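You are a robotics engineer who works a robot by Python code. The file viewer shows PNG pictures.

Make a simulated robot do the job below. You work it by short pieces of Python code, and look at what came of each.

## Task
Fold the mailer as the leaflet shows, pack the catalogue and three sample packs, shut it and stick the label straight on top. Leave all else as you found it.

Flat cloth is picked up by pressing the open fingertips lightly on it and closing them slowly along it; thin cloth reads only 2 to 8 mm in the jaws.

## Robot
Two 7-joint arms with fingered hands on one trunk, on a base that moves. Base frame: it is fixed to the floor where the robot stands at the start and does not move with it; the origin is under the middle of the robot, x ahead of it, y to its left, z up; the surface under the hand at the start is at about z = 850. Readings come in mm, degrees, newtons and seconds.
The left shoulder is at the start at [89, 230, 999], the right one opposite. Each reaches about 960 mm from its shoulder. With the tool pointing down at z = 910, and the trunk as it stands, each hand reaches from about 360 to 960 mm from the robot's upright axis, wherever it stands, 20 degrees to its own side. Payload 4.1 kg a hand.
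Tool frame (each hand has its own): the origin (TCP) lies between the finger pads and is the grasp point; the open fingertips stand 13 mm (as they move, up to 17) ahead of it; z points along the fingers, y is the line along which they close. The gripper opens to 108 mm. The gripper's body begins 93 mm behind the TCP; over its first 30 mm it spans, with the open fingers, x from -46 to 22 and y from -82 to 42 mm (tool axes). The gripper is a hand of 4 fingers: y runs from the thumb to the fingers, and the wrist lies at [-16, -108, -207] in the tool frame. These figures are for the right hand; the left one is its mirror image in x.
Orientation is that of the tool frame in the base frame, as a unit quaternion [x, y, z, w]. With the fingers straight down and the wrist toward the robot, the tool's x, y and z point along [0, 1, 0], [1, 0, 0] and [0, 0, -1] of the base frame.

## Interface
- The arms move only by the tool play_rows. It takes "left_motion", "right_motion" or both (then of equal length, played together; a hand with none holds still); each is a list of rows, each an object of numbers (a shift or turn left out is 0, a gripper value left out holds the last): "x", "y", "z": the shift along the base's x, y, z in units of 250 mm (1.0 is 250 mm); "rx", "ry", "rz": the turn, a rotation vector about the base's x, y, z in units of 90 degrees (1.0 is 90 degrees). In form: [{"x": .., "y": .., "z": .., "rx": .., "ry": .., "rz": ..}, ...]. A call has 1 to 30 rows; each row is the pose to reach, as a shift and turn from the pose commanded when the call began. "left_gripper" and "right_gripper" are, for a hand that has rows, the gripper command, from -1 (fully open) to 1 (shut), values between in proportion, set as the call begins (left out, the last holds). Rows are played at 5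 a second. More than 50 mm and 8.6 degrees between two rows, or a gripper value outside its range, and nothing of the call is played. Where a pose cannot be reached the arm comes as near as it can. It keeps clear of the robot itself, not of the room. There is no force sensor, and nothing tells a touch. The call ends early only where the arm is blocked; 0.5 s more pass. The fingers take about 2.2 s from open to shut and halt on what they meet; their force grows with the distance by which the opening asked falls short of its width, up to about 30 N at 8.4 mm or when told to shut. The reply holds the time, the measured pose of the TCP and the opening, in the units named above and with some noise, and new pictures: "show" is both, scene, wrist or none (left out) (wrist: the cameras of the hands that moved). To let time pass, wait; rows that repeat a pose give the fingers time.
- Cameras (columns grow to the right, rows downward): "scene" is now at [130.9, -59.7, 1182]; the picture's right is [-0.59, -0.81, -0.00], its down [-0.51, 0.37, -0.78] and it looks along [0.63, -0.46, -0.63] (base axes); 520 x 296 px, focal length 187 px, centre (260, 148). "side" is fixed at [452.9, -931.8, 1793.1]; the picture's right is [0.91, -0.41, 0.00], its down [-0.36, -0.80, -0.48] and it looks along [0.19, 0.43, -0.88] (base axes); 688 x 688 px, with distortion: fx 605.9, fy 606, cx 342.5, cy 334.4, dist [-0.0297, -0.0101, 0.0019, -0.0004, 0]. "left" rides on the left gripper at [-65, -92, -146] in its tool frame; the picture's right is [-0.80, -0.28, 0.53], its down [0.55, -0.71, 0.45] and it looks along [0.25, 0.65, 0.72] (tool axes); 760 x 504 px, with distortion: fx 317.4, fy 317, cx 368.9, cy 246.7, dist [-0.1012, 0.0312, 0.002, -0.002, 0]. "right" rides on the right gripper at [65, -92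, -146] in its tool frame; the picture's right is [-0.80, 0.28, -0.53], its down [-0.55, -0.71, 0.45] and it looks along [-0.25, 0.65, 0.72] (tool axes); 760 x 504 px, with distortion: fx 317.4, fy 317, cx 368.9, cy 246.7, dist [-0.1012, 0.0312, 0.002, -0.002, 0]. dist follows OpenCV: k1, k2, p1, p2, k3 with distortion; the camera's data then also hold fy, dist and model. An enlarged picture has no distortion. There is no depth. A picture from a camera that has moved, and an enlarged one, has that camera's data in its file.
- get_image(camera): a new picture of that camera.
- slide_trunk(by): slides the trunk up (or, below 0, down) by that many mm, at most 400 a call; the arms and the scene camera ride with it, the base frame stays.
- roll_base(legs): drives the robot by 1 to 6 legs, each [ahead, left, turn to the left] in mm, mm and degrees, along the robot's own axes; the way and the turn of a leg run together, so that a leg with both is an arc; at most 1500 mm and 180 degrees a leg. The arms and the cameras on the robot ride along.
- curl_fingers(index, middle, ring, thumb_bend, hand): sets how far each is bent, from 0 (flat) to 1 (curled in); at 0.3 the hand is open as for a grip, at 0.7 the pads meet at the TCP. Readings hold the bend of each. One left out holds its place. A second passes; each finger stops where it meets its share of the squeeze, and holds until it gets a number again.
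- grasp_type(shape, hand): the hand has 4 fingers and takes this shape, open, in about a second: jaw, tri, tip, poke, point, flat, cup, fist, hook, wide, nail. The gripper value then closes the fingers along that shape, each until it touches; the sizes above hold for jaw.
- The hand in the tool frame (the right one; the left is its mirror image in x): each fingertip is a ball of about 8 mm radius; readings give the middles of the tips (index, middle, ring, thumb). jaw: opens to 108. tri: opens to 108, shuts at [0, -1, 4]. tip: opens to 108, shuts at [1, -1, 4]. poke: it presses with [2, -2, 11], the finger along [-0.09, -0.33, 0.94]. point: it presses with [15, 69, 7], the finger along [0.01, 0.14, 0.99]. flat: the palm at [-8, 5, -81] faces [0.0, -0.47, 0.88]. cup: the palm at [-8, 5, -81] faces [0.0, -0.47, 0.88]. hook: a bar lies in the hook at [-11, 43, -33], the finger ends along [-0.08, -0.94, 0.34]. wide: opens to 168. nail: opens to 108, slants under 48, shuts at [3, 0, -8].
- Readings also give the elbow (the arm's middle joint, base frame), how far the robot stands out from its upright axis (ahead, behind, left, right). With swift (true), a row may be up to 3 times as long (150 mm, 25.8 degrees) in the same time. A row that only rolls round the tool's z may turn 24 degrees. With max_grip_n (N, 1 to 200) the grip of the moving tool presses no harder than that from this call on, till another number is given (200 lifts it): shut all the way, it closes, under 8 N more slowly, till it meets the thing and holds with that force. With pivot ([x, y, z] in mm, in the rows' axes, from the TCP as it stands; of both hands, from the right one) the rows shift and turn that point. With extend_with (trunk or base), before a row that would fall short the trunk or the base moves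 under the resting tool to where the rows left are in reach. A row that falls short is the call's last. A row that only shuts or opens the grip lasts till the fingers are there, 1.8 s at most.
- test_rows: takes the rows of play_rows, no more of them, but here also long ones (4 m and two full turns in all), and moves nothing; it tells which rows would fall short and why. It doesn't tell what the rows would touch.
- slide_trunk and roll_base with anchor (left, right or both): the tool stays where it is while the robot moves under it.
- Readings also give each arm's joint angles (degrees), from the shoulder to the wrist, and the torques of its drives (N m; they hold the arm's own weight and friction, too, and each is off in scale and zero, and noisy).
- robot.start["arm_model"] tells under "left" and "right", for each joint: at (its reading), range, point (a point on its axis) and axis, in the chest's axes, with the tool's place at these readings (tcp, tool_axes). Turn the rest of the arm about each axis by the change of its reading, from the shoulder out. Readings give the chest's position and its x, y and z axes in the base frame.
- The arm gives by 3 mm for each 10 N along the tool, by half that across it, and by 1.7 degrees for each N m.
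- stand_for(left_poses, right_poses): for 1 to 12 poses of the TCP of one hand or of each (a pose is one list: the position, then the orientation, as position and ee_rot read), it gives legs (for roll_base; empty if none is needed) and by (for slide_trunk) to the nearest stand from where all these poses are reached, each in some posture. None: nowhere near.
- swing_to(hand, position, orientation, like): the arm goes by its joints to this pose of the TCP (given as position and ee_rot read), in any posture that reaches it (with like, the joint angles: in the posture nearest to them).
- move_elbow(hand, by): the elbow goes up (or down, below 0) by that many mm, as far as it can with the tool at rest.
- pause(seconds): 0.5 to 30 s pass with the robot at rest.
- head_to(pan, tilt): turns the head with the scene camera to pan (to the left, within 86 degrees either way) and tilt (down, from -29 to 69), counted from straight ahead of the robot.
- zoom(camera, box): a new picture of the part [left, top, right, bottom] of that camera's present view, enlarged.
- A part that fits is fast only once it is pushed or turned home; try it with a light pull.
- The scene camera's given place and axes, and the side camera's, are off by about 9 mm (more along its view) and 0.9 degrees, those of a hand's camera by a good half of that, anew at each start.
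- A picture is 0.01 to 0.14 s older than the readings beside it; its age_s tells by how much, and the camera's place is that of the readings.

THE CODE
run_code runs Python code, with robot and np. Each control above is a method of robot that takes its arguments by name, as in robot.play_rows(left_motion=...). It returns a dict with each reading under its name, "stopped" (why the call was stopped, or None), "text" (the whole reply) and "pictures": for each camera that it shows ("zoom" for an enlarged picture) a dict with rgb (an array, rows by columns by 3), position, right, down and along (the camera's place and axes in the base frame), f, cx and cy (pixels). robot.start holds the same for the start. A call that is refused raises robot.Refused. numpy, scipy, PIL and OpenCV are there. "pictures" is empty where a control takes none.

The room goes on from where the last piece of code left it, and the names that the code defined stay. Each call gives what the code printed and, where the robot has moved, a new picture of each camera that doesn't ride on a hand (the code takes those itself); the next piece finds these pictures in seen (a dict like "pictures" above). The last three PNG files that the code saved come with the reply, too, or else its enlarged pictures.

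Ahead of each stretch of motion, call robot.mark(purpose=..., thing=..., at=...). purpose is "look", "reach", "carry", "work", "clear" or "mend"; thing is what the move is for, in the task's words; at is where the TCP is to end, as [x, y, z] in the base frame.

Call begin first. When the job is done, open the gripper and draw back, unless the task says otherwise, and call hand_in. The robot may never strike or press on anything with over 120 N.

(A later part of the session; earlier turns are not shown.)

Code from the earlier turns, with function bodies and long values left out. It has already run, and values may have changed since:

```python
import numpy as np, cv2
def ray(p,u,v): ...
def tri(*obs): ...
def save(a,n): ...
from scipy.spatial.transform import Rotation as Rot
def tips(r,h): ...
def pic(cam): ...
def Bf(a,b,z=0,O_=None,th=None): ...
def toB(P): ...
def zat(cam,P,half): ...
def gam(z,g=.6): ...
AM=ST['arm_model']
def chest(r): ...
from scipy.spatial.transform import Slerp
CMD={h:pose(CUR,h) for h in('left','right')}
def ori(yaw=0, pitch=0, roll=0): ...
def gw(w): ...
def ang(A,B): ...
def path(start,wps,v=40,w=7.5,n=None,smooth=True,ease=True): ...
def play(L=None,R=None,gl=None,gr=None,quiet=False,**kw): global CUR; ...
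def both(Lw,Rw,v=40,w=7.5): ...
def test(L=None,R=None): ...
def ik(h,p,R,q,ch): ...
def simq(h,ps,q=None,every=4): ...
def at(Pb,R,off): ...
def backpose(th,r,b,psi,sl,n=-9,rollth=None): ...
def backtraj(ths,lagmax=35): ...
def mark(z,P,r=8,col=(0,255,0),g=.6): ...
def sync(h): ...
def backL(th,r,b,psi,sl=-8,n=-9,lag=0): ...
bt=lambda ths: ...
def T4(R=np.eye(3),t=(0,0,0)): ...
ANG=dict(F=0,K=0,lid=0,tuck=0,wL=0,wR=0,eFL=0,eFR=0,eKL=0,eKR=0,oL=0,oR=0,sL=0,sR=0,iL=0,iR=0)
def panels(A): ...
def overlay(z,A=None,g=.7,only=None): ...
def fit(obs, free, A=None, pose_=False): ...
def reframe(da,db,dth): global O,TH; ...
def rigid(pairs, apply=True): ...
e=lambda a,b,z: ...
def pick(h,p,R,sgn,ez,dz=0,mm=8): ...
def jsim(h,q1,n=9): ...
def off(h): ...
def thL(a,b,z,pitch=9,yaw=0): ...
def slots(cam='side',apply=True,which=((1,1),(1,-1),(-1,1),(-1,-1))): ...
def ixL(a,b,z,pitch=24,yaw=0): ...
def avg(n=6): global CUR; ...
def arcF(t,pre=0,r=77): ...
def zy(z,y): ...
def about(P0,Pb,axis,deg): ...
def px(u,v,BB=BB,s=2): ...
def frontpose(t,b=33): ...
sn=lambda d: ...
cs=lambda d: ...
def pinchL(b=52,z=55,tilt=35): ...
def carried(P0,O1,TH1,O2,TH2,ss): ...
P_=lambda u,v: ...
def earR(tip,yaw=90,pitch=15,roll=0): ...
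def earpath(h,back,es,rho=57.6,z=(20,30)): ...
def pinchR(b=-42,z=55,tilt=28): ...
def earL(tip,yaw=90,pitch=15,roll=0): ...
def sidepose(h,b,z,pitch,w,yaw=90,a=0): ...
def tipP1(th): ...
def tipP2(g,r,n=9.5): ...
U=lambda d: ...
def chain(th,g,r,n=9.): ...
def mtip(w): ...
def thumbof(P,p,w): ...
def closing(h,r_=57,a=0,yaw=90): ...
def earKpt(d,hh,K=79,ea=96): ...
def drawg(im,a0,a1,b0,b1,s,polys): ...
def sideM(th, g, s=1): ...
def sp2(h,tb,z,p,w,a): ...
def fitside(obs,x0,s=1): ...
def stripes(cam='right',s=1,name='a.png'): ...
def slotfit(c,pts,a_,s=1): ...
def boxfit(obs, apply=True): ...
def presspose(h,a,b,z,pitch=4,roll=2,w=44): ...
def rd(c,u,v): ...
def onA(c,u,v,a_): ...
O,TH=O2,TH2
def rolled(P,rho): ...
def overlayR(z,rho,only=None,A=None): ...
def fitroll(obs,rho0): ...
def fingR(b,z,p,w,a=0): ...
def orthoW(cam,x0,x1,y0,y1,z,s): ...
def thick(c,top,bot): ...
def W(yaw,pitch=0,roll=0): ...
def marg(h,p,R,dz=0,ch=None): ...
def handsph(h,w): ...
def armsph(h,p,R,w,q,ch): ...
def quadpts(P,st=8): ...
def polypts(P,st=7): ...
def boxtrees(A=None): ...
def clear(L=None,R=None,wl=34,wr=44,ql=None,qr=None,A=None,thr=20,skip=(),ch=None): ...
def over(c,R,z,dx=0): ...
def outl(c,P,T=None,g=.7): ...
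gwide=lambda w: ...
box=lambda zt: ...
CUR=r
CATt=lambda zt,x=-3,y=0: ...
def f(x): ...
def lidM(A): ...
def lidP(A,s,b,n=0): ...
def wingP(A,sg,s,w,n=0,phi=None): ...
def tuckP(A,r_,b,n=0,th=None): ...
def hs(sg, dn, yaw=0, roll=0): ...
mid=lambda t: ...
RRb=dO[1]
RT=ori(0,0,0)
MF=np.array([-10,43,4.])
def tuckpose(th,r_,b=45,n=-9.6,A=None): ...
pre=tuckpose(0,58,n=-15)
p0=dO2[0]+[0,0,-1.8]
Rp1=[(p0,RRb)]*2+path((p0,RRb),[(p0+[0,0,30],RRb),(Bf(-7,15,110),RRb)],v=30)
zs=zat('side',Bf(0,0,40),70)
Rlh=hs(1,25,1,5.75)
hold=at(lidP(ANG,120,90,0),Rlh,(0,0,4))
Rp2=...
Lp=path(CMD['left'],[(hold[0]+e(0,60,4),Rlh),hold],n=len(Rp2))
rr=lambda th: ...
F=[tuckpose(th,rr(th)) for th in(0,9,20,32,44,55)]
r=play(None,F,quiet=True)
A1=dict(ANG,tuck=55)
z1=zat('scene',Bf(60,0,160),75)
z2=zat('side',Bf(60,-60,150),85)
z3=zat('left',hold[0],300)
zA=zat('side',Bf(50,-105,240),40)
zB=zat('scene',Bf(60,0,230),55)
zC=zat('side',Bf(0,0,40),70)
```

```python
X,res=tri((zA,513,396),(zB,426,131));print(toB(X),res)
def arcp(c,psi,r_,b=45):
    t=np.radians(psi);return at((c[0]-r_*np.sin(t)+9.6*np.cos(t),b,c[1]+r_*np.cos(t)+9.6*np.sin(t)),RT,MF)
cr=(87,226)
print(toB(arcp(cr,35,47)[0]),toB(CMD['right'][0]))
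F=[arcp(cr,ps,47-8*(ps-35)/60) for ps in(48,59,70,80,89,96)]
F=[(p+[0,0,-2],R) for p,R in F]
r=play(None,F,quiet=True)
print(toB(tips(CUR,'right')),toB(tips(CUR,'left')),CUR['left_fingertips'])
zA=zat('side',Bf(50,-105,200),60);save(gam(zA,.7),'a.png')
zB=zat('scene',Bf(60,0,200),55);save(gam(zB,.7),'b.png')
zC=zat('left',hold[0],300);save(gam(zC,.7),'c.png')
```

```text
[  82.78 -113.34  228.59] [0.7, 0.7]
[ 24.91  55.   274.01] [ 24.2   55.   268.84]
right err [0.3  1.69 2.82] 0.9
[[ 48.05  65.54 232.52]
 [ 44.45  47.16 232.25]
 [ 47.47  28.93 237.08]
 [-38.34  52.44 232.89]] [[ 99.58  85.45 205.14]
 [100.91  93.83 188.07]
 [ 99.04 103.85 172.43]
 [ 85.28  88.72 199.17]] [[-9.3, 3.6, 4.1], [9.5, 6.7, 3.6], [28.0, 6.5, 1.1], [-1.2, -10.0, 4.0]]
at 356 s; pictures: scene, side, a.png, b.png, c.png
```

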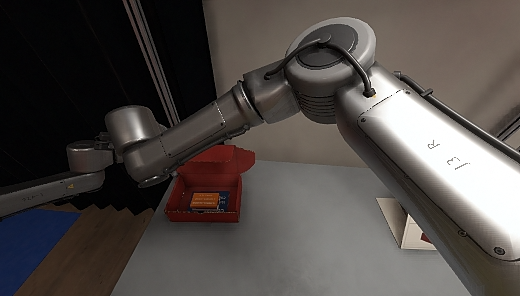

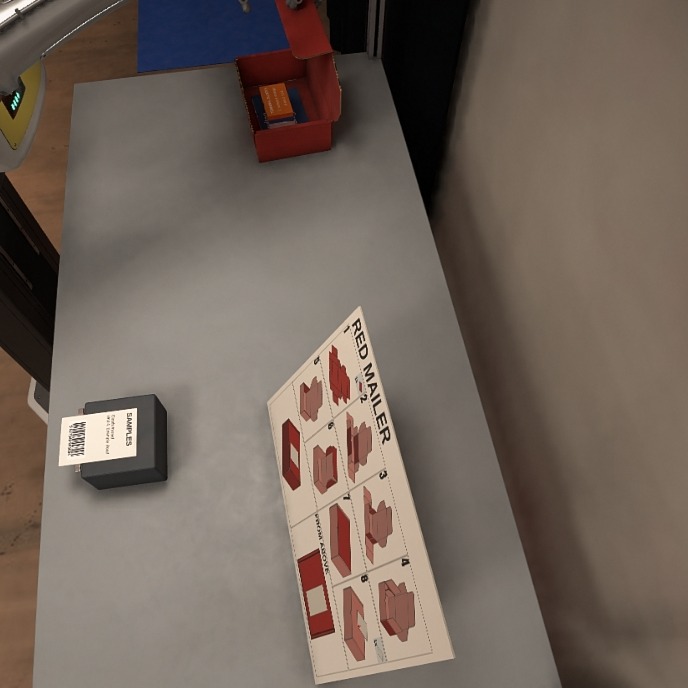

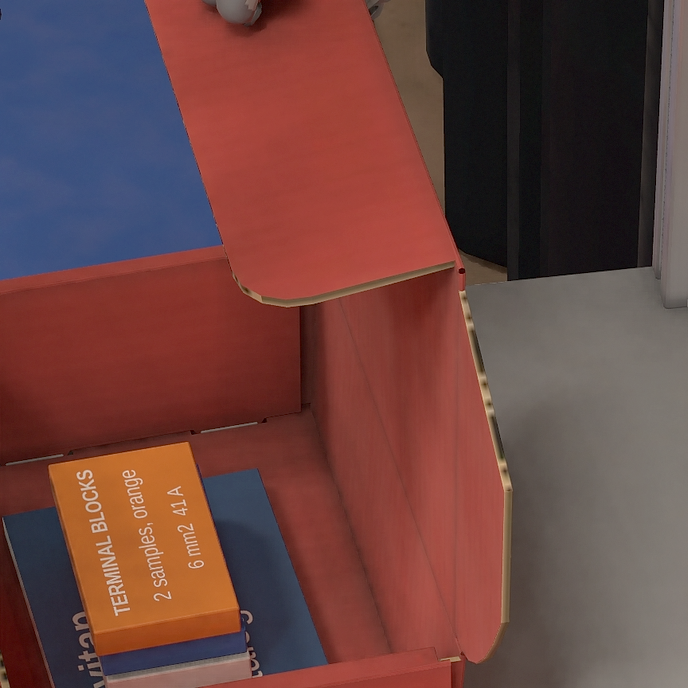

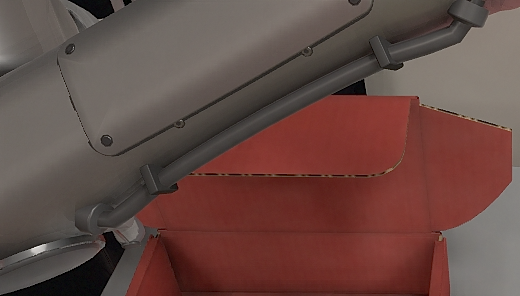

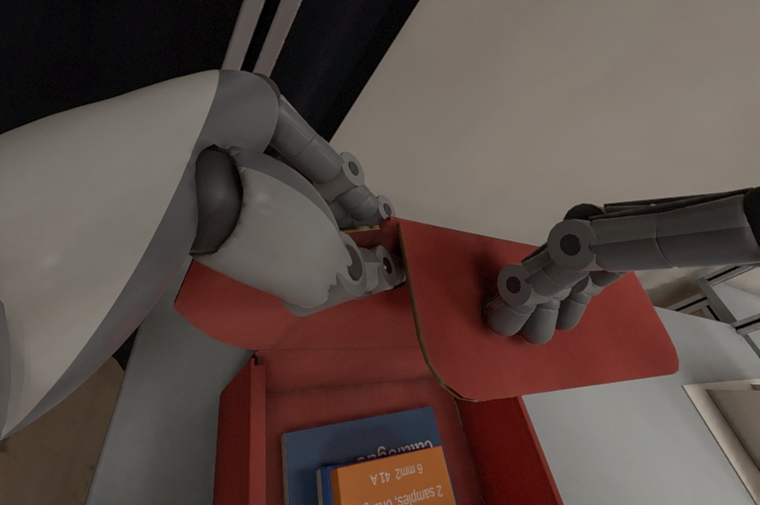

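```python
zC2=zat('side',Bf(0,0,40),70);save(overlay(zC2,only=['oL','oR','F','K']),'c.png')
zS=zat('scene',Bf(0,0,40),50);save(overlay(zS,only=['oL','oR','F','K']),'b.png')
X,res=tri((zA,462,269),(zB,419,98));print('lid corner',toB(X),res)
X,res=tri((zA,506,488),(zB,511,128));print('wing corner',toB(X),res)
```

```text
lid corner [  85.88 -113.61  228.27] [1.2, 1.2]
wing corner [  82.42 -180.39  198.84] [0.1, 0.1]
at 356 s; pictures: c.png, b.png
```

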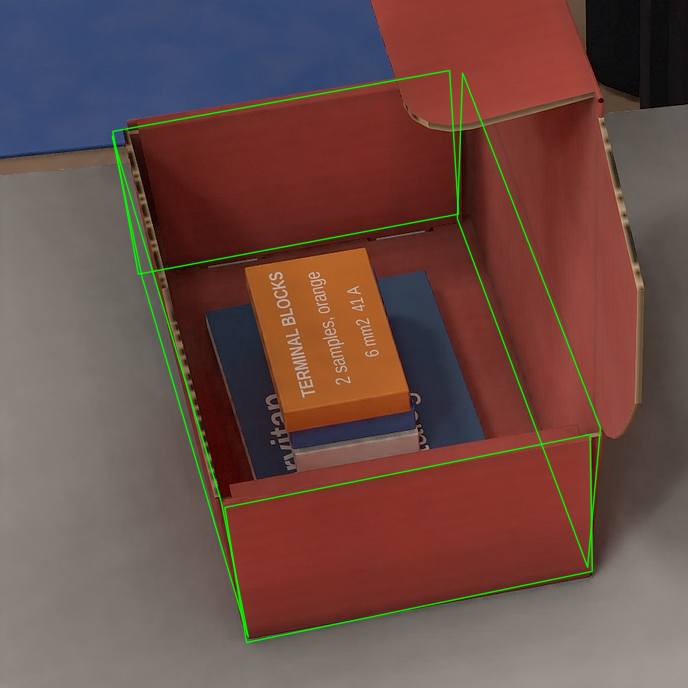

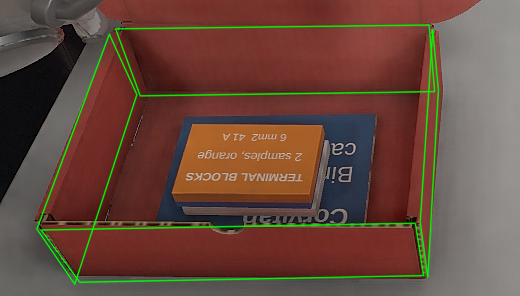

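```python
boxfit([(zC2,(-78,-122.5,0),246,638),(zC2,(78,-122.5,0),591,577),(zC2,(-79,119,78),126,131),(zC2,(-79,-119,78),219,498),(zS,(-78,-122,0),428,276),(zS,(-78,122,0),79,277)])
print(O,TH)
A2,_=fit([(zA,'lid',3,462,269),(zB,'lid',3,419,98),(zB,'lid',0,441,233),(zB,'lid',1,160,230)][:0]+[(zA,'lid',3,462,269),(zB,'lid',3,419,98),(zB,'lid',0,441,233)],['K','lid'],dict(ANG,tuck=97))
print(panels(A2)['lid'],toB(tips(CUR,'left')),toB(tips(CUR,'right')))
save(overlay(zA,A2,only=['lid','tuck','wR','K']),'a.png');save(overlay(zC,A2,only=['lid','tuck','wL','wR','oL']),'b.png');save(overlay(zB,A2,only=['lid','tuck','wL','wR','K']),'c.png')
```

```text
fit [ 3.24 -0.79 -1.47] [ 0.3  2.6  1.6  1.  -0.8 -0.5  0.7  1.6 -0.7  0.9 -3.1 -1.1]
[772.41  78.3    0.  ] -9.571778442705984
{'K': 85.5, 'lid': 3.0} res mm [ 0.2  2.5 -0.9 -0.3 -8.4 -0.8]
[[  82.73 -110.     77.76]
 [  82.73  110.     77.76]
 [  86.49  110.    226.22]
 [  86.49 -110.    226.22]] [[ 94.09  88.68 205.14]
 [ 95.2   97.1  188.07]
 [ 93.07 107.06 172.43]
 [ 79.72  91.59 199.17]] [[ 43.09  67.45 232.52]
 [ 39.96  48.99 232.25]
 [ 43.45  30.85 237.08]
 [-42.93  52.15 232.89]]
at 356 s; pictures: a.png, b.png, c.png
```

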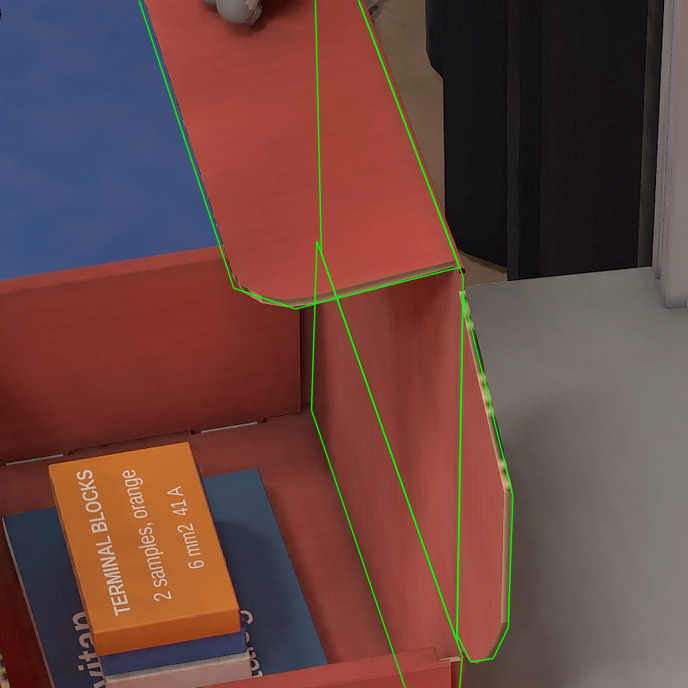

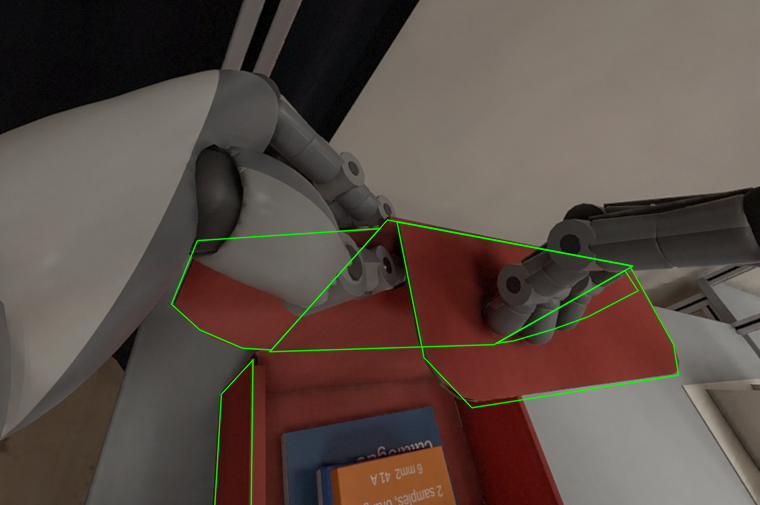

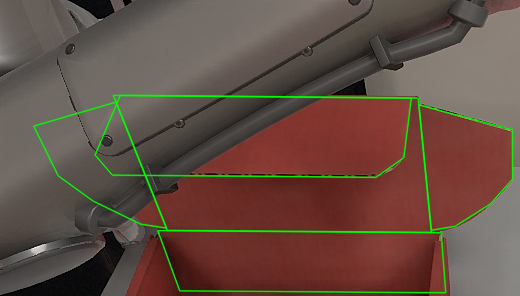

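```python
ANG=A2
Rw_=hs(1,25,0,0);IL=np.array([-8.7,31,4.])
def wpose(sg,phi,A=None,s=104,w0=51,n=-9.6,R=None,I=None):
    return at(wingP(A or ANG,sg,s,w0-8*np.radians(phi),n,phi),Rw_ if R is None else R,IL if I is None else I)
st=wpose(1,0,n=-17)
Lp0=[CMD['left']]*2+path(CMD['left'],[(CMD['left'][0]+e(0,40,-6),Rlh),st],v=24)
S=[wpose(1,ph) for ph in(0,10,21,33,45)]
for ph in(0,21,45,70,95): clear([wpose(1,ph)],None,wl=46,A=dict(ANG,wL=ph),thr=8)
test(Lp0+S+[wpose(1,70),wpose(1,95)])
robot.mark(purpose='reach',thing='mailer lid left wing',at=st[0].tolist())
r=play(Lp0,gl=gw(46),quiet=True);print(toB(tips(r,'left')))
zA=zat('side',Bf(50,-105,200),60);save(overlay(zA,only=['lid','tuck','wR','K']),'a.png')
zC=pic('left');save(overlay(zC,only=['lid','tuck','wL','wR','oL']),'b.png')
zR=pic('right');save(overlay(zR,only=['lid','tuck','wL','wR','oL']),'c.png')
```

```text
0 l0-wL 1
q {'left': [-6, 77, -23, 91, -9, 32, 143], 'right': [111, -3, -95, 90, 65, -72, 114]}
0 l0-wL 0
q {'left': [-11, 77, -20, 95, -8, 31, 142], 'right': [111, -3, -95, 90, 65, -72, 114]}
0 l0-wL 1
q {'left': [-14, 77, -18, 99, -9, 29, 141], 'right': [111, -3, -95, 90, 65, -72, 114]}
0 l0-wL 0
q {'left': [-16, 76, -17, 102, -9, 26, 141], 'right': [111, -3, -95, 90, 65, -72, 114]}
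0 l0-wL 0
q {'left': [-15, 76, -18, 104, -10, 23, 141], 'right': [111, -3, -95, 90, 65, -72, 114]}
every row is in reach
left fingertips at the last pose, as now bent (base frame): [[811.0, 189.0, 1033.0], [814.0, 197.0, 1016.0], [817.0, 207.0, 1001.0], [798.0, 195.0, 1026.0]]
left err [-0.39 -0.46  0.2 ] 0.3
[[102.69 160.03 182.45]
 [102.13 168.   164.32]
 [102.38 179.13 150.55]
 [ 39.65 166.65 171.32]]
at 360 s; pictures: scene, side, a.png, b.png, c.png
```

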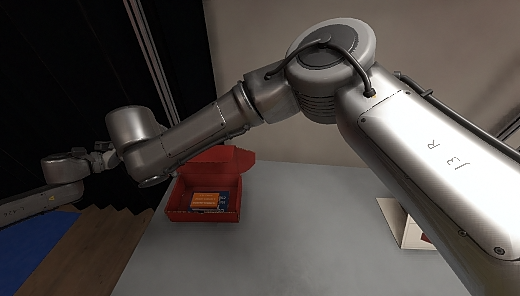

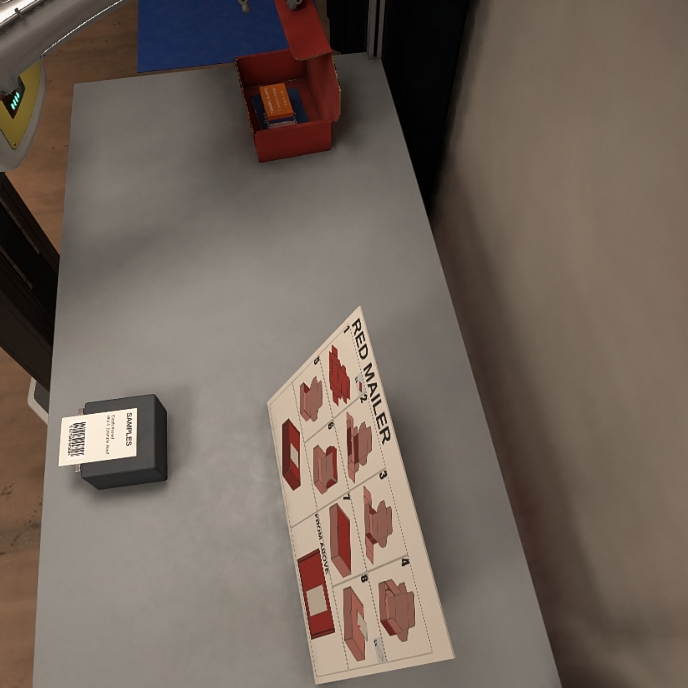

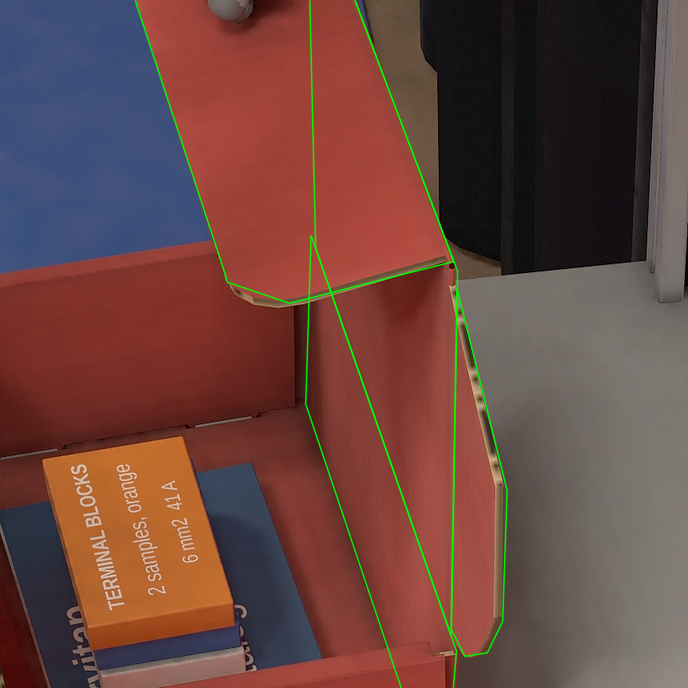

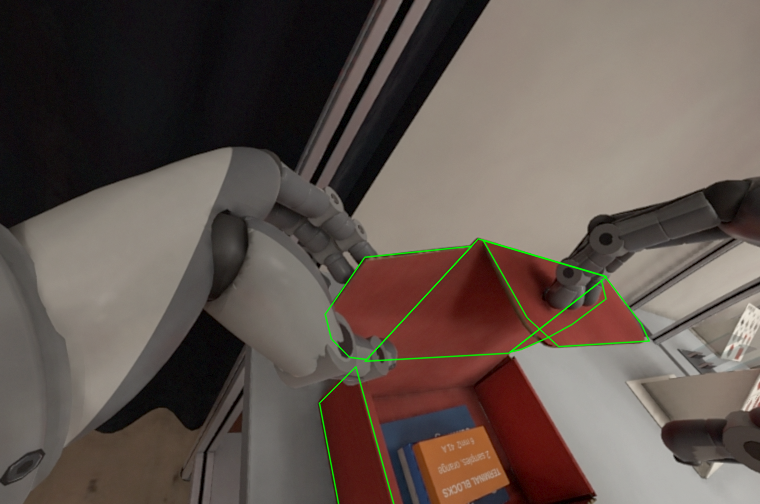

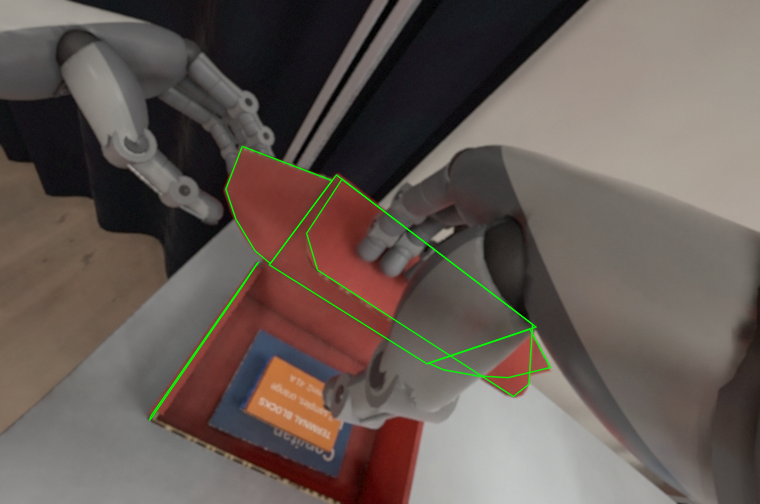

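```python
robot.mark(purpose='work',thing='mailer lid left wing',at=wpose(1,95)[0].tolist())
r=play(S,quiet=True);print(toB(tips(r,'left')))
A1=dict(ANG,wL=45)
zA=zat('side',Bf(30,-20,120),85);save(overlay(zA,A1,only=['lid','tuck','wR','wL','oR','oL']),'a.png')
zC=pic('left');save(overlay(zC,A1,only=['lid','tuck','wL','wR','oL']),'b.png')
zR=zat('right',Bf(60,130,150),150);save(overlay(zR,A1,only=['lid','tuck','wL','wR','oL']),'c.png')
```

```text
left err [1.58 0.04 2.33] 0.4
[[ 61.87 147.93 184.29]
 [ 62.29 156.03 167.55]
 [ 62.51 167.16 153.77]
 [ -0.18 154.44 174.49]]
at 361 s; pictures: scene, side, a.png, b.png, c.png
```

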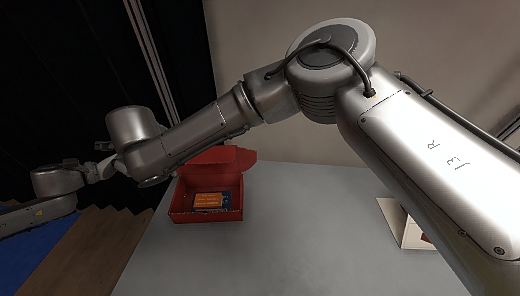

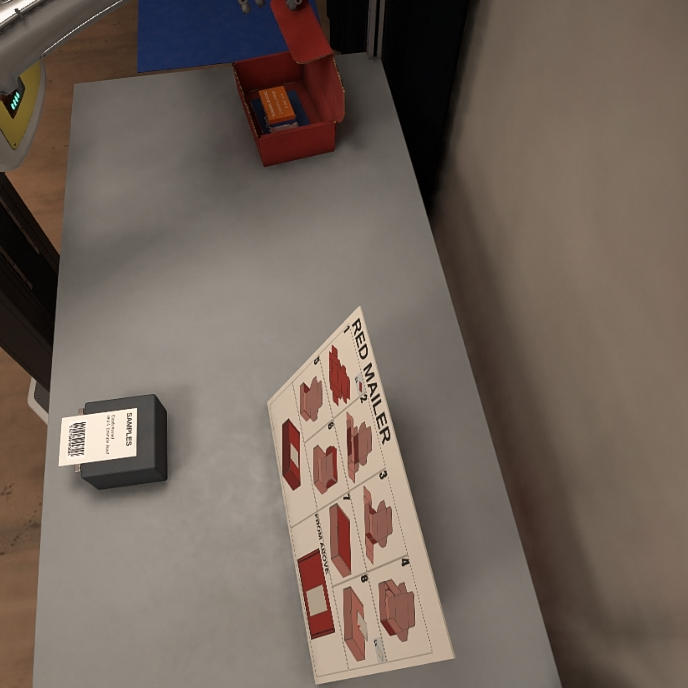

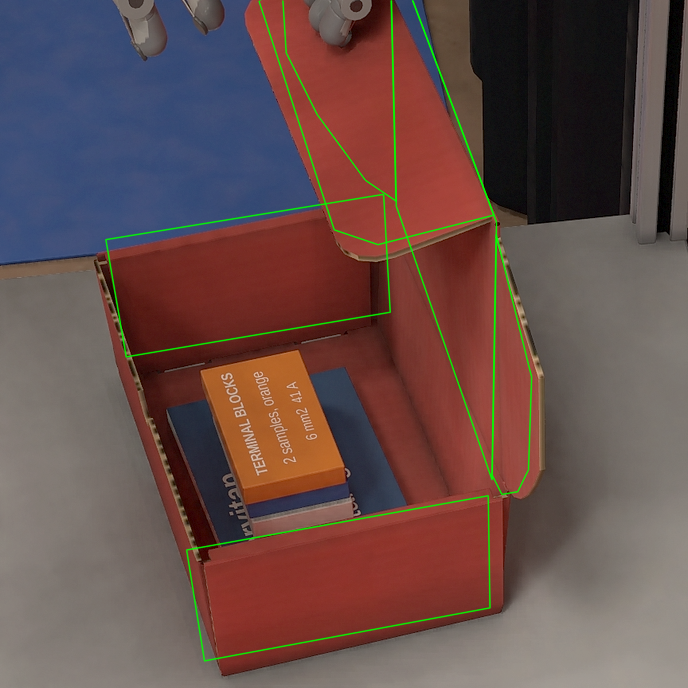

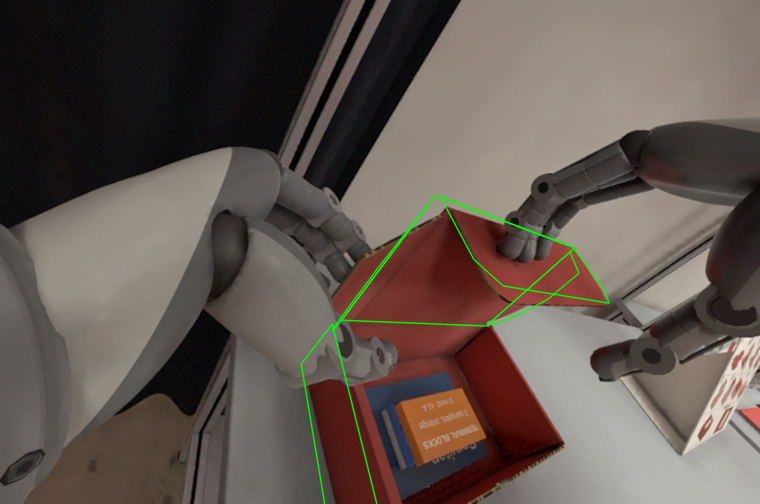

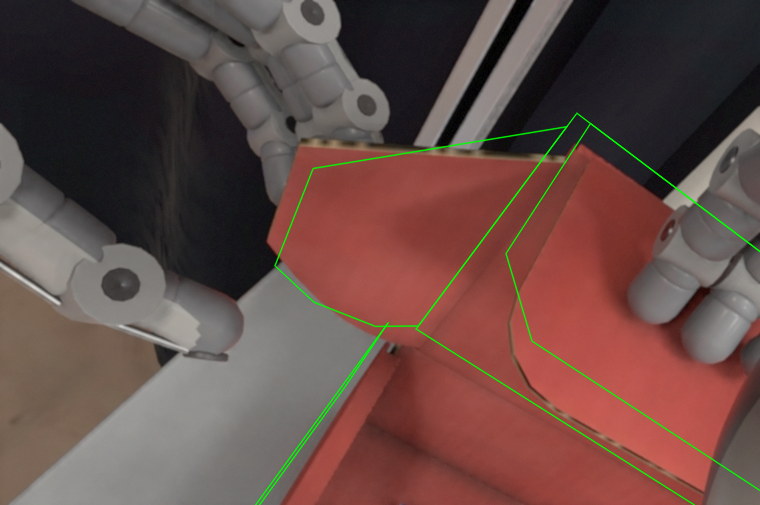

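```python
zR2=zat('right',Bf(72,108,84),64);save(gam(zR2,.6),'a.png')
zL2=zat('left',Bf(72,108,84),64);save(gam(zL2,.6),'b.png')
boxfit([(zA,(-78,-122.5,0),223,674),(zA,(78,-122.5,0),503,611),(zA,(-79,119,78),97,261),(zA,(-79,-119,78),200,558)])
A2,_=fit([(zR,'lid',2,582,145),(zR,'wL',4,301,143),(zR,'wL',3,267,241),(zA,'lid',3,497,221),(zA,'wR',4,541,375),(zA,'tuck',4,340,250)],['K','lid','wL','wR','tuck'],dict(ANG,wL=25))
save(overlay(zR,A2,only=['lid','tuck','wL','wR','oL']),'c.png')
print(toB(tips(CUR,'left')),toB(tips(CUR,'right')),CUR['left_fingertips'],CUR['right_fingertips'])
```

```text
fit [ 0.23 -6.55  3.23] [-0.5  1.1  0.4 -0.  -0.5 -2.2  0.6  0.9]
{'K': 83.8, 'lid': 7.3, 'wL': 27.2, 'wR': 2.0, 'tuck': 99.6} res mm [-3.9 -2.1 -2.4  0.3 -1.5 -0.6  1.6  1.3  0.3  1.3  0.3 -0.1]
[[ 70.26 150.75 184.29]
 [ 71.14 158.82 167.55]
 [ 71.98 169.91 153.77]
 [  8.67 160.75 174.49]] [[ 43.94  71.51 232.81]
 [ 43.49  52.52 232.53]
 [ 43.56  34.9  236.25]
 [-41.43  61.27 232.37]] [[-8.7, 30.7, 4.7], [9.9, 31.2, 4.5], [27.1, 31.5, 0.3], [3.2, -31.3, 2.8]] [[9.1, 41.9, 3.2], [-9.9, 42.2, 3.5], [-27.5, 43.0, -0.2], [-4.5, -43.0, 2.8]]
at 361 s; pictures: a.png, b.png, c.png
```

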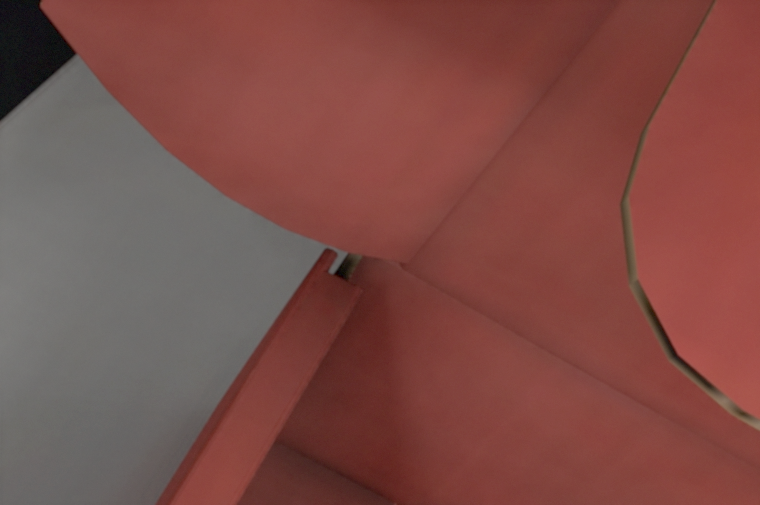

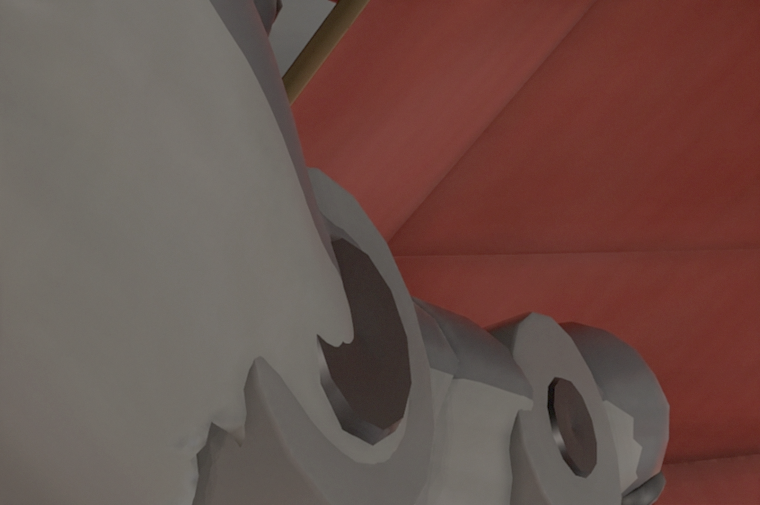

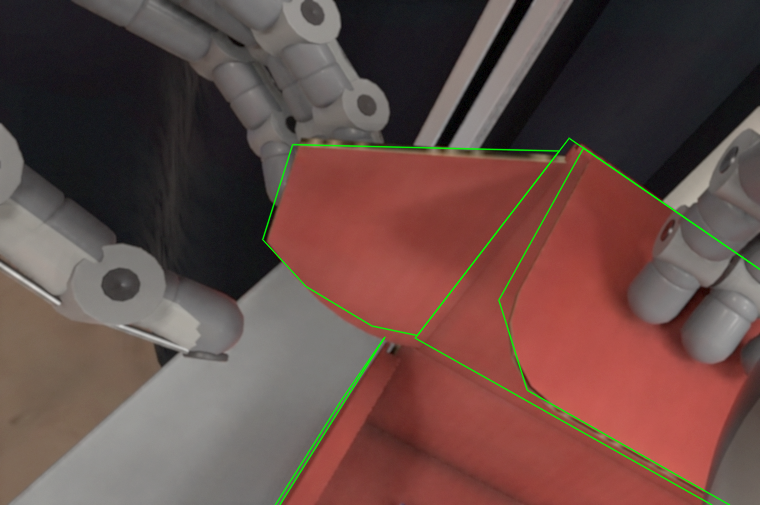

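```python
ANG=A2
za=zat('side',Bf(78,-125,88),20);save(gam(za,.6),'a.png')
zb=zat('scene',Bf(78,-125,88),20);save(gam(zb,.6),'b.png')
print(za['rgb'].shape,zb['rgb'].shape,za['f'],zb['f'])
zl=zat('left',Bf(78,-125,88),40);save(gam(zl,.6),'c.png')
```

```text
(688, 688, 3) (296, 520, 3) 9210.4 2430.1
at 361 s; pictures: a.png, b.png, c.png
```

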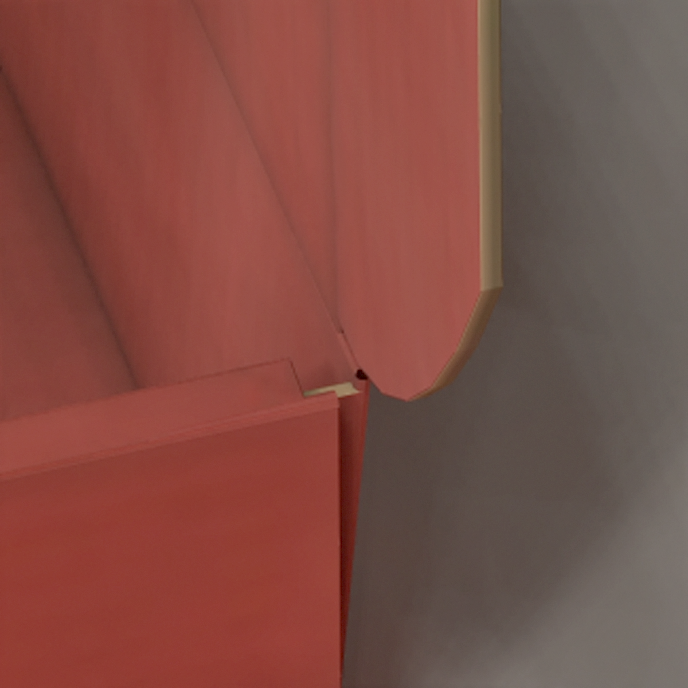

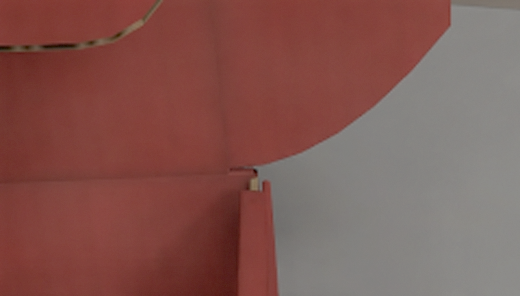

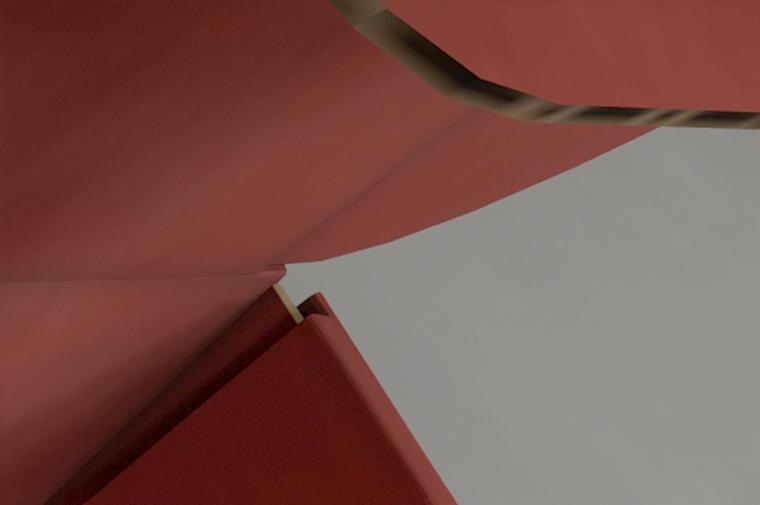

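```python
for nm,ob in(('outer top corner',((za,336,392),(zb,267,181),(zl,319,293))),('strip inner corner',((za,289,360),(zb,242,191),(zl,311,314))),('hinge end',((za,362,374),(zb,255,172),(zl,284,269))),('wing root',((za,341,332),(zb,231,169),(zl,270,264))),('wing tip low',((za,481,290),(zb,449,28)))):
    X,res=tri(*ob);print(nm,np.round(toB(X),1),res)
Xr=tri((za,341,332),(zb,231,169),(zl,270,264))[0];nrm=e(1,0,0)
for u,v in[(231,169),(255,166),(280,160),(300,153),(340,132),(390,90),(449,28)]:
    o,d=ray(zb,u,v);P=o+d*((Xr-o)@nrm)/(d@nrm);print(np.round(toB(P),1))
for u,v in[(270,264),(320,261),(388,243),(480,208),(570,170)]:
    o,d=ray(zl,u,v);P=o+d*((Xr-o)@nrm)/(d@nrm);print('L',np.round(toB(P),1))
```

```text
outer top corner [  77.6 -123.3   77.6] [1.3, 1.4, 0.8]
strip inner corner [  73.4 -116.1   78.3] [1.0, 1.2, 0.7]
hinge end [  82.2 -119.7   76.6] [1.1, 1.3, 0.6]
wing root [  81.7 -112.9   78.7] [0.7, 0.8, 0.6]
wing tip low [  78.3 -179.7  143.2] [1.0, 1.0]
[  81.7 -113.6   78.1]
[  81.7 -121.    79.1]
[  81.7 -128.7   81.5]
[  81.7 -134.9   84.5]
[  81.7 -147.4   93.6]
[  81.7 -162.8  112. ]
[  81.7 -180.3  138.2]
L [  81.7 -111.3   79.3]
L [  81.7 -123.4   79.9]
L [  81.7 -135.6   84.5]
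L [  81.7 -148.6   93.9]
L [  81.7 -160.1  104.2]
at 361 s; pictures: none, as the robot has not moved
```

```python
S=[wpose(1,ph,w0=47,s=104.5,n=-8.5) for ph in(38,49,60,71,80,87)]
print(toB(S[0][0]),toB(CMD['left'][0]))
r=play(S,quiet=True);print(toB(tips(r,'left')),toB(tips(r,'right')))
A1=dict(ANG,wL=85)
zA=zat('side',Bf(30,-20,120),85);save(overlay(zA,A1,only=['lid','tuck','wR','wL','oR','oL']),'a.png')
zC=pic('left');save(overlay(zC,A1,only=['lid','tuck','wL','wR','oL']),'b.png')
zR=zat('right',Bf(60,110,150),150);save(overlay(zR,A1,only=['lid','tuck','wL','wR','oL']),'c.png')
```

```text
[ 33.28 157.13 175.44] [ 38.42 160.35 176.17]
left err [-0.57  1.36  0.98] 0.4
[[ 45.62 121.8  181.75]
 [ 48.42 129.15 165.04]
 [ 49.24 140.23 151.25]
 [-14.02 131.23 172.2 ]] [[ 45.85  71.32 232.28]
 [ 44.94  52.74 230.61]
 [ 44.17  34.87 236.35]
 [-40.82  61.24 232.31]]
at 363 s; pictures: scene, side, a.png, b.png, c.png
```

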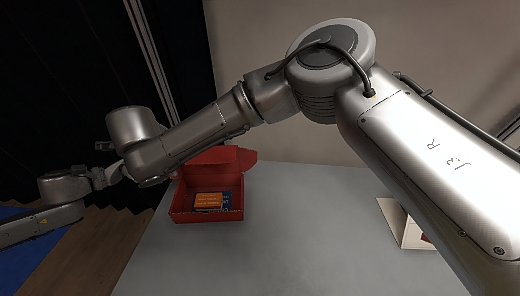

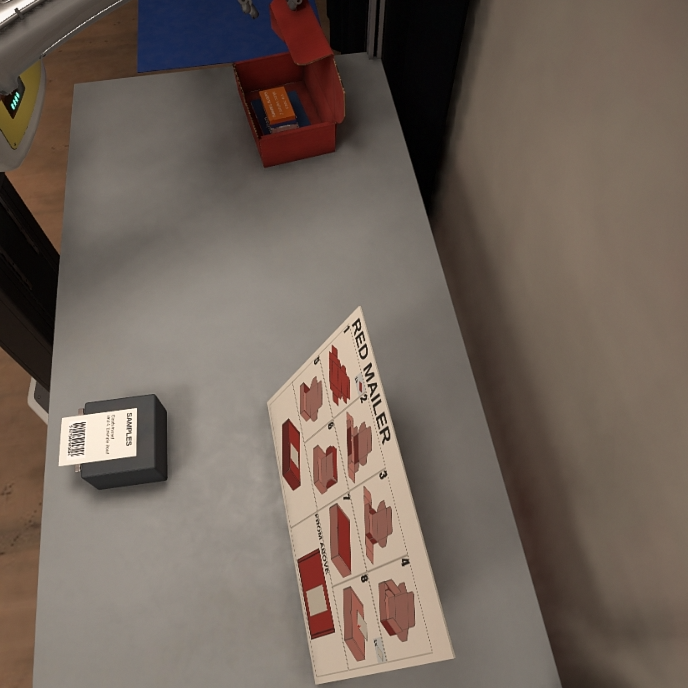

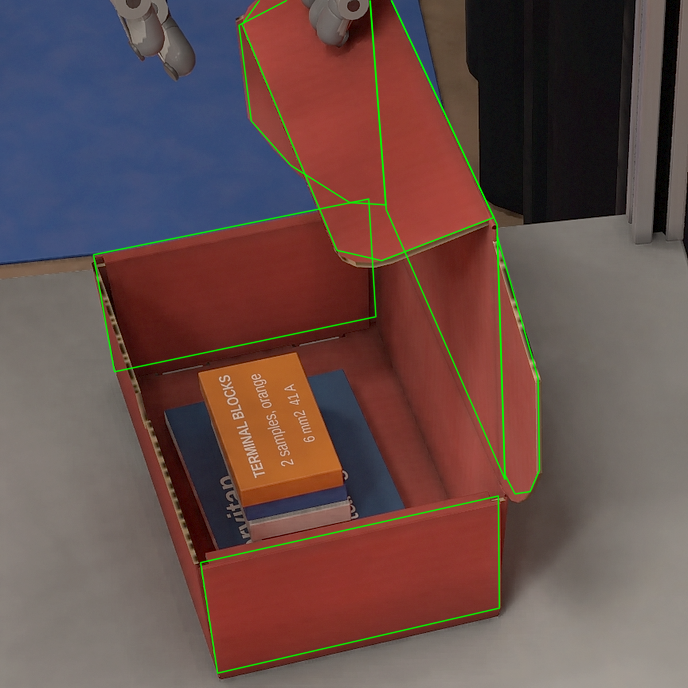

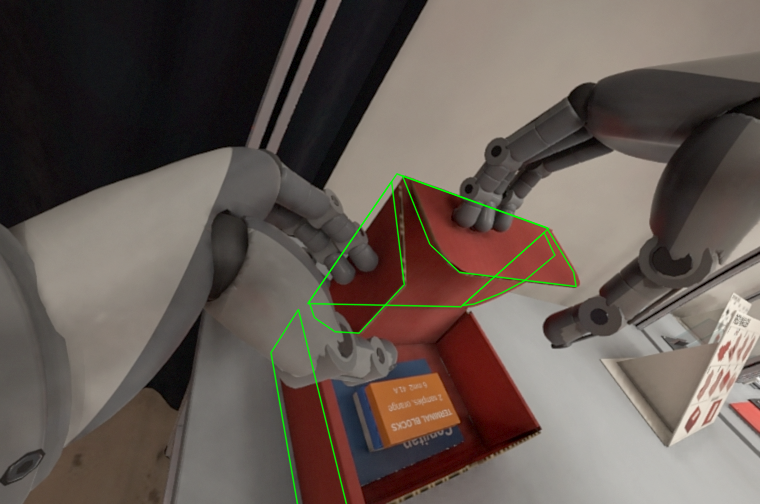

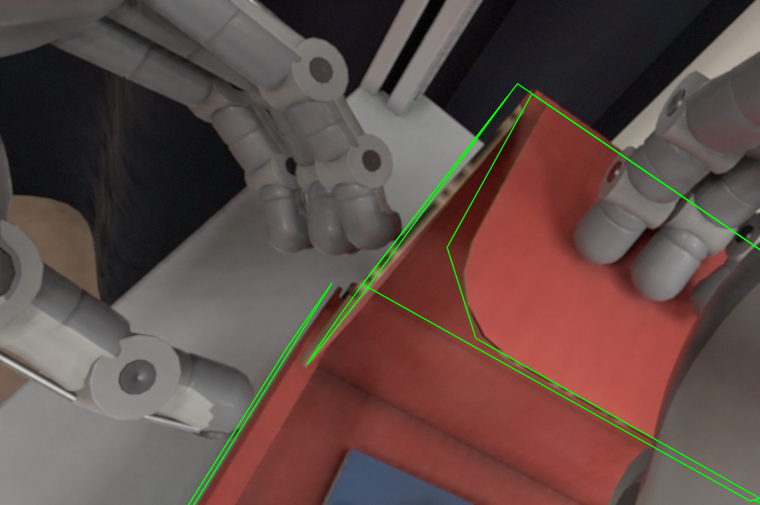

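```python
boxfit([(zA,(-78,-122.5,0),222,678),(zA,(78,-122.5,0),503,615),(zA,(-79,119,78),95,263),(zA,(-79,-119,78),198,562)])
ANG.update(wL=54,tuck=66,wR=1,K=84.5,lid=4)
RTL=ori(0,0,0);ML=np.array([0,31,4.])     # between left index and middle
def ltuck(th,r_,n=-9.6,b=-35,A=None): return at(tuckP(A or ANG,r_,b,n,th),RTL,ML)
RwR=hs(-1,35);IR=np.array([8.7,31,4.])
stR=wpose(-1,0,n=-19,R=RwR,I=IR)
sl=lambda R0,R1,t:Slerp([0,1],Rot.from_matrix([R0,R1]))(t).as_matrix()
R0r=CMD['right'][1];R0l=CMD['left'][1]
Rw=[at((54,52,262),R0r,MF),at((66,15,292),sl(R0r,RwR,.08),MF),at((98,-110,285),sl(R0r,RwR,.6),IR),at((108,-163,232),RwR,IR),stR]
Lw=[wpose(1,48,w0=50,n=-13),at((62,165,240),sl(R0l,RTL,.2),IL),at((58,110,300),sl(R0l,RTL,.6),IL),at((54,10,296),sl(R0l,RTL,.95),ML),ltuck(66,44,-26)]
Lp,Rp=both(Lw,Rw,v=34,w=7.5);print(len(Lp))
q=clear(Lp,Rp,wl=46,wr=lambda i:max(46,70-8*i),thr=14);test(Lp,Rp);simq('left',Lp);simq('right',Rp)
clear([ltuck(97,38)],[wpose(-1,60,R=RwR,I=IR)],wl=46,wr=46,A=dict(ANG,tuck=97,wR=60),ql=q['left'],qr=q['right'],thr=8)
```

```text
fit [ 0.76 -2.96 -0.02] [-0.6  0.9 -0.2 -0.2 -0.2 -1.6  1.   0.8]
14
0 l0-wL 3; r0-tuck -1
1 l0-wL 12
6 left IKerr 49
7 left IKerr 88
12 r0-wR 12
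13 r0-wR 11
q {'left': [-58, 147, 47, 136, 51, -57, 118], 'right': [59, 38, -81, 102, 19, -20, 119]}
every row is in reach
left fingertips at the last pose, as now bent (base frame): [[824.0, 19.0, 1118.0], [828.0, 37.0, 1118.0], [830.0, 54.0, 1122.0], [765.0, 37.0, 1120.0]]
right fingertips at the last pose, as now bent (base frame): [[871.0, -103.0, 1031.0], [870.0, -114.0, 1015.0], [868.0, -127.0, 1004.0], [785.0, -102.0, 1020.0]]
left 3 [-29  95  -5 109  -5  19 142] e 0 elbB [-361.  462.  484.] wrB [-68. 350. 359.]
left 7 [-66 110  46 109 -55  20 172] e 88 elbB [-320.  432.  576.] wrB [-61. 252. 470.]
left 11 [-38 147  24 139  48 -41 121] e 0 elbB [-217.  259.  721.] wrB [-84.  29. 505.]
left 13 [-58 147  47 136  51 -57 118] e 0 elbB [-165.  258.  664.] wrB [-80. -18. 479.]
right 3 [110  11 -92 100  63 -68 113] e 0 elbB [-146. -355.  588.] wrB [-81. -30. 500.]
right 7 [ 91  35 -91 112  42 -47 118] e 0 elbB [-169. -543.  514.] wrB [ -44. -230.  455.]
right 11 [ 65  41 -81 106  24 -22 120] e 0 elbB [-236. -620.  366.] wrB [ -31. -350.  329.]
right 13 [ 59  38 -81 102  19 -20 119] e 0 elbB [-245. -610.  327.] wrB [ -33. -348.  282.]
0 left IKerr 5; l0-tuck 1; r0-wR 1
q {'left': [-66, 147, 49, 136, 43, -59, 122], 'right': [54, 38, -79, 111, 13, -29, 121]}
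at 363 s; pictures: scene, side
```

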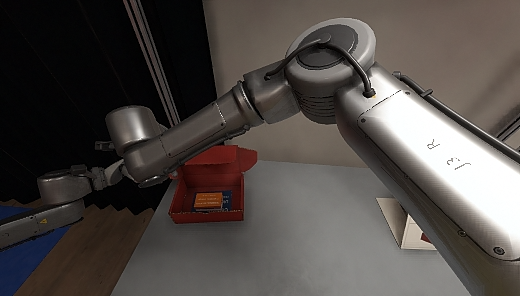

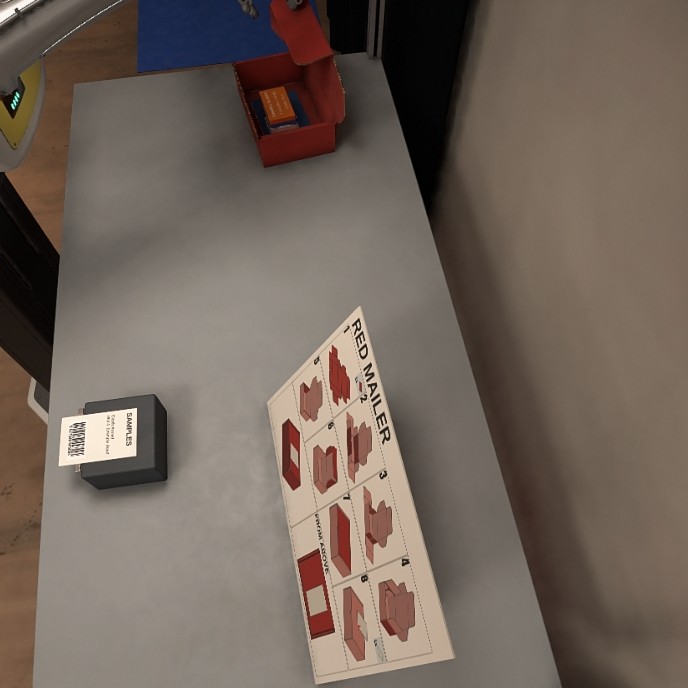

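```python
print(np.array(AM['left']['range']).tolist())
ch=chest(CUR);rg=np.array(AM['left']['range'])
for nm,Rr_ in[('o-30',ori(-30)),('o-45',ori(-45)),('o-60',ori(-60)),('o-90',ori(-90)),('o-45,8',ori(-45,8)),('hs70,-20',hs(1,70,-20)),('hs70',hs(1,70)),('hs55',hs(1,55)),('o-70,20',ori(-70,20))]:
    Lw=[wpose(1,48,w0=50,n=-13),at((62,165,240),sl(R0l,Rr_,.25),IL),at((58,110,295),sl(R0l,Rr_,.65),IL),at((54,10,290),sl(R0l,Rr_,.95),ML),at(tuckP(ANG,44,-35,-26,66),Rr_,ML),at(tuckP(ANG,38,-35,-9,97),Rr_,ML)]
    P=path(CMD['left'],Lw,v=25);q=CUR['left_joint angles'];mm=99;em=0
    for p,Rm in P:
        q,er,pts=ik('left',p,Rm,q,ch);mm=min(mm,np.minimum(q-rg[:,0],rg[:,1]-q).min());em=max(em,er)
    print(nm,round(ang(R0l,Rr_)),np.round(q).astype(int),'minmarg',round(mm),'err',round(em),np.round(toB(pts[3])))
```

```text
[[-66.0, 170.0], [-23.0, 147.0], [-147.0, 147.0], [2.0, 144.0], [-164.0, 164.0], [-115.0, 115.0], [-172.0, 172.0]]
o-30 70 [-52 146  25 131  20 -25 113] minmarg 0 err 15 [-179.  267.  676.]
o-45 76 [ 126   72 -147  116  -60    3  172] minmarg 0 err 79 [-154.  275.  688.]
o-60 84 [ 51  81 -52 110 -87  49 172] minmarg 0 err 0 [-174.  380.  460.]
o-90 104 [ 48  73 -47  96 -69  65 128] minmarg 35 err 0 [-150.  355.  416.]
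o-45,8 74 [ 113   83 -147  130   -7  -18  110] minmarg 0 err 68 [-171.  337.  626.]
hs70,-20 48 [-56 141  23 121 -16  -9 161] minmarg 6 err 0 [-188.  301.  653.]
hs70 45 [-53 147  22 133   7 -32 160] minmarg 0 err 26 [-176.  267.  672.]
hs55 30 [-66 135  32 127 -14 -25 172] minmarg 0 err 17 [-195.  333.  618.]
o-70,20 84 [ 30  82 -44 108 -57  30 127] minmarg 35 err 0 [-224.  410.  415.]
at 363 s; pictures: none, as the robot has not moved
```

```python
RTL=ori(-80,6);ILs=np.array([-9,14,4.])
def ltuck(th,r_,n=-9.6,b=-42,A=None): return at(tuckP(A or ANG,r_,b,n,th),RTL,ILs)
Lw=[wpose(1,48,w0=50,n=-13),at((60,168,238),sl(R0l,RTL,.25),IL),at((48,112,298),sl(R0l,RTL,.62),ILs),at((42,5,298),sl(R0l,RTL,.95),ILs),ltuck(66,55,-24)]
Lp,Rp=both(Lw,Rw,v=34,w=7.8);print(len(Lp))
q=clear(Lp,Rp,wl=lambda i:max(12,46-8*i),wr=lambda i:max(46,70-8*i),thr=14);test(Lp,Rp);simq('left',Lp)
clear([ltuck(92,48)],[wpose(-1,60,R=RwR,I=IR)],wl=12,wr=46,A=dict(ANG,tuck=92,wR=60),ql=q['left'],qr=q['right'],thr=8)
```

```text
17
0 l0-wL 3; r5-tuck -5
1 l0-wL 11; r5-tuck 9
14 r5-wR 13
15 r0-wR 11
16 r0-wR 11
q {'left': [50, 75, -47, 100, -68, 56, 139], 'right': [59, 38, -80, 102, 20, -21, 119]}
every row is in reach
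left fingertips at the last pose, as now bent (base frame): [[816.0, 7.0, 1123.0], [835.0, 6.0, 1123.0], [852.0, 7.0, 1127.0], [824.0, 68.0, 1118.0]]
right fingertips at the last pose, as now bent (base frame): [[871.0, -103.0, 1031.0], [870.0, -114.0, 1015.0], [868.0, -127.0, 1004.0], [785.0, -102.0, 1020.0]]
left 3 [-12  85 -19  96  -8  38 132] e 0 elbB [-348.  456.  407.] wrB [-36. 388. 298.]
left 7 [  2  93 -23  95 -19  48 127] e 0 elbB [-306.  449.  462.] wrB [ 11. 357. 401.]
left 11 [ 29  89 -35  98 -43  53 131] e 0 elbB [-245.  424.  462.] wrB [ 39. 249. 465.]
left 15 [ 48  78 -45 100 -64  57 138] e 0 elbB [-171.  377.  444.] wrB [ 46. 127. 480.]
left 16 [ 50  75 -47 100 -68  56 139] e 0 elbB [-156.  363.  435.] wrB [ 49. 104. 468.]
0 l15-tuck -2; r0-wR 1
q {'left': [46, 75, -48, 101, -70, 53, 138], 'right': [54, 38, -78, 111, 14, -29, 121]}
at 363 s; pictures: scene, side
```

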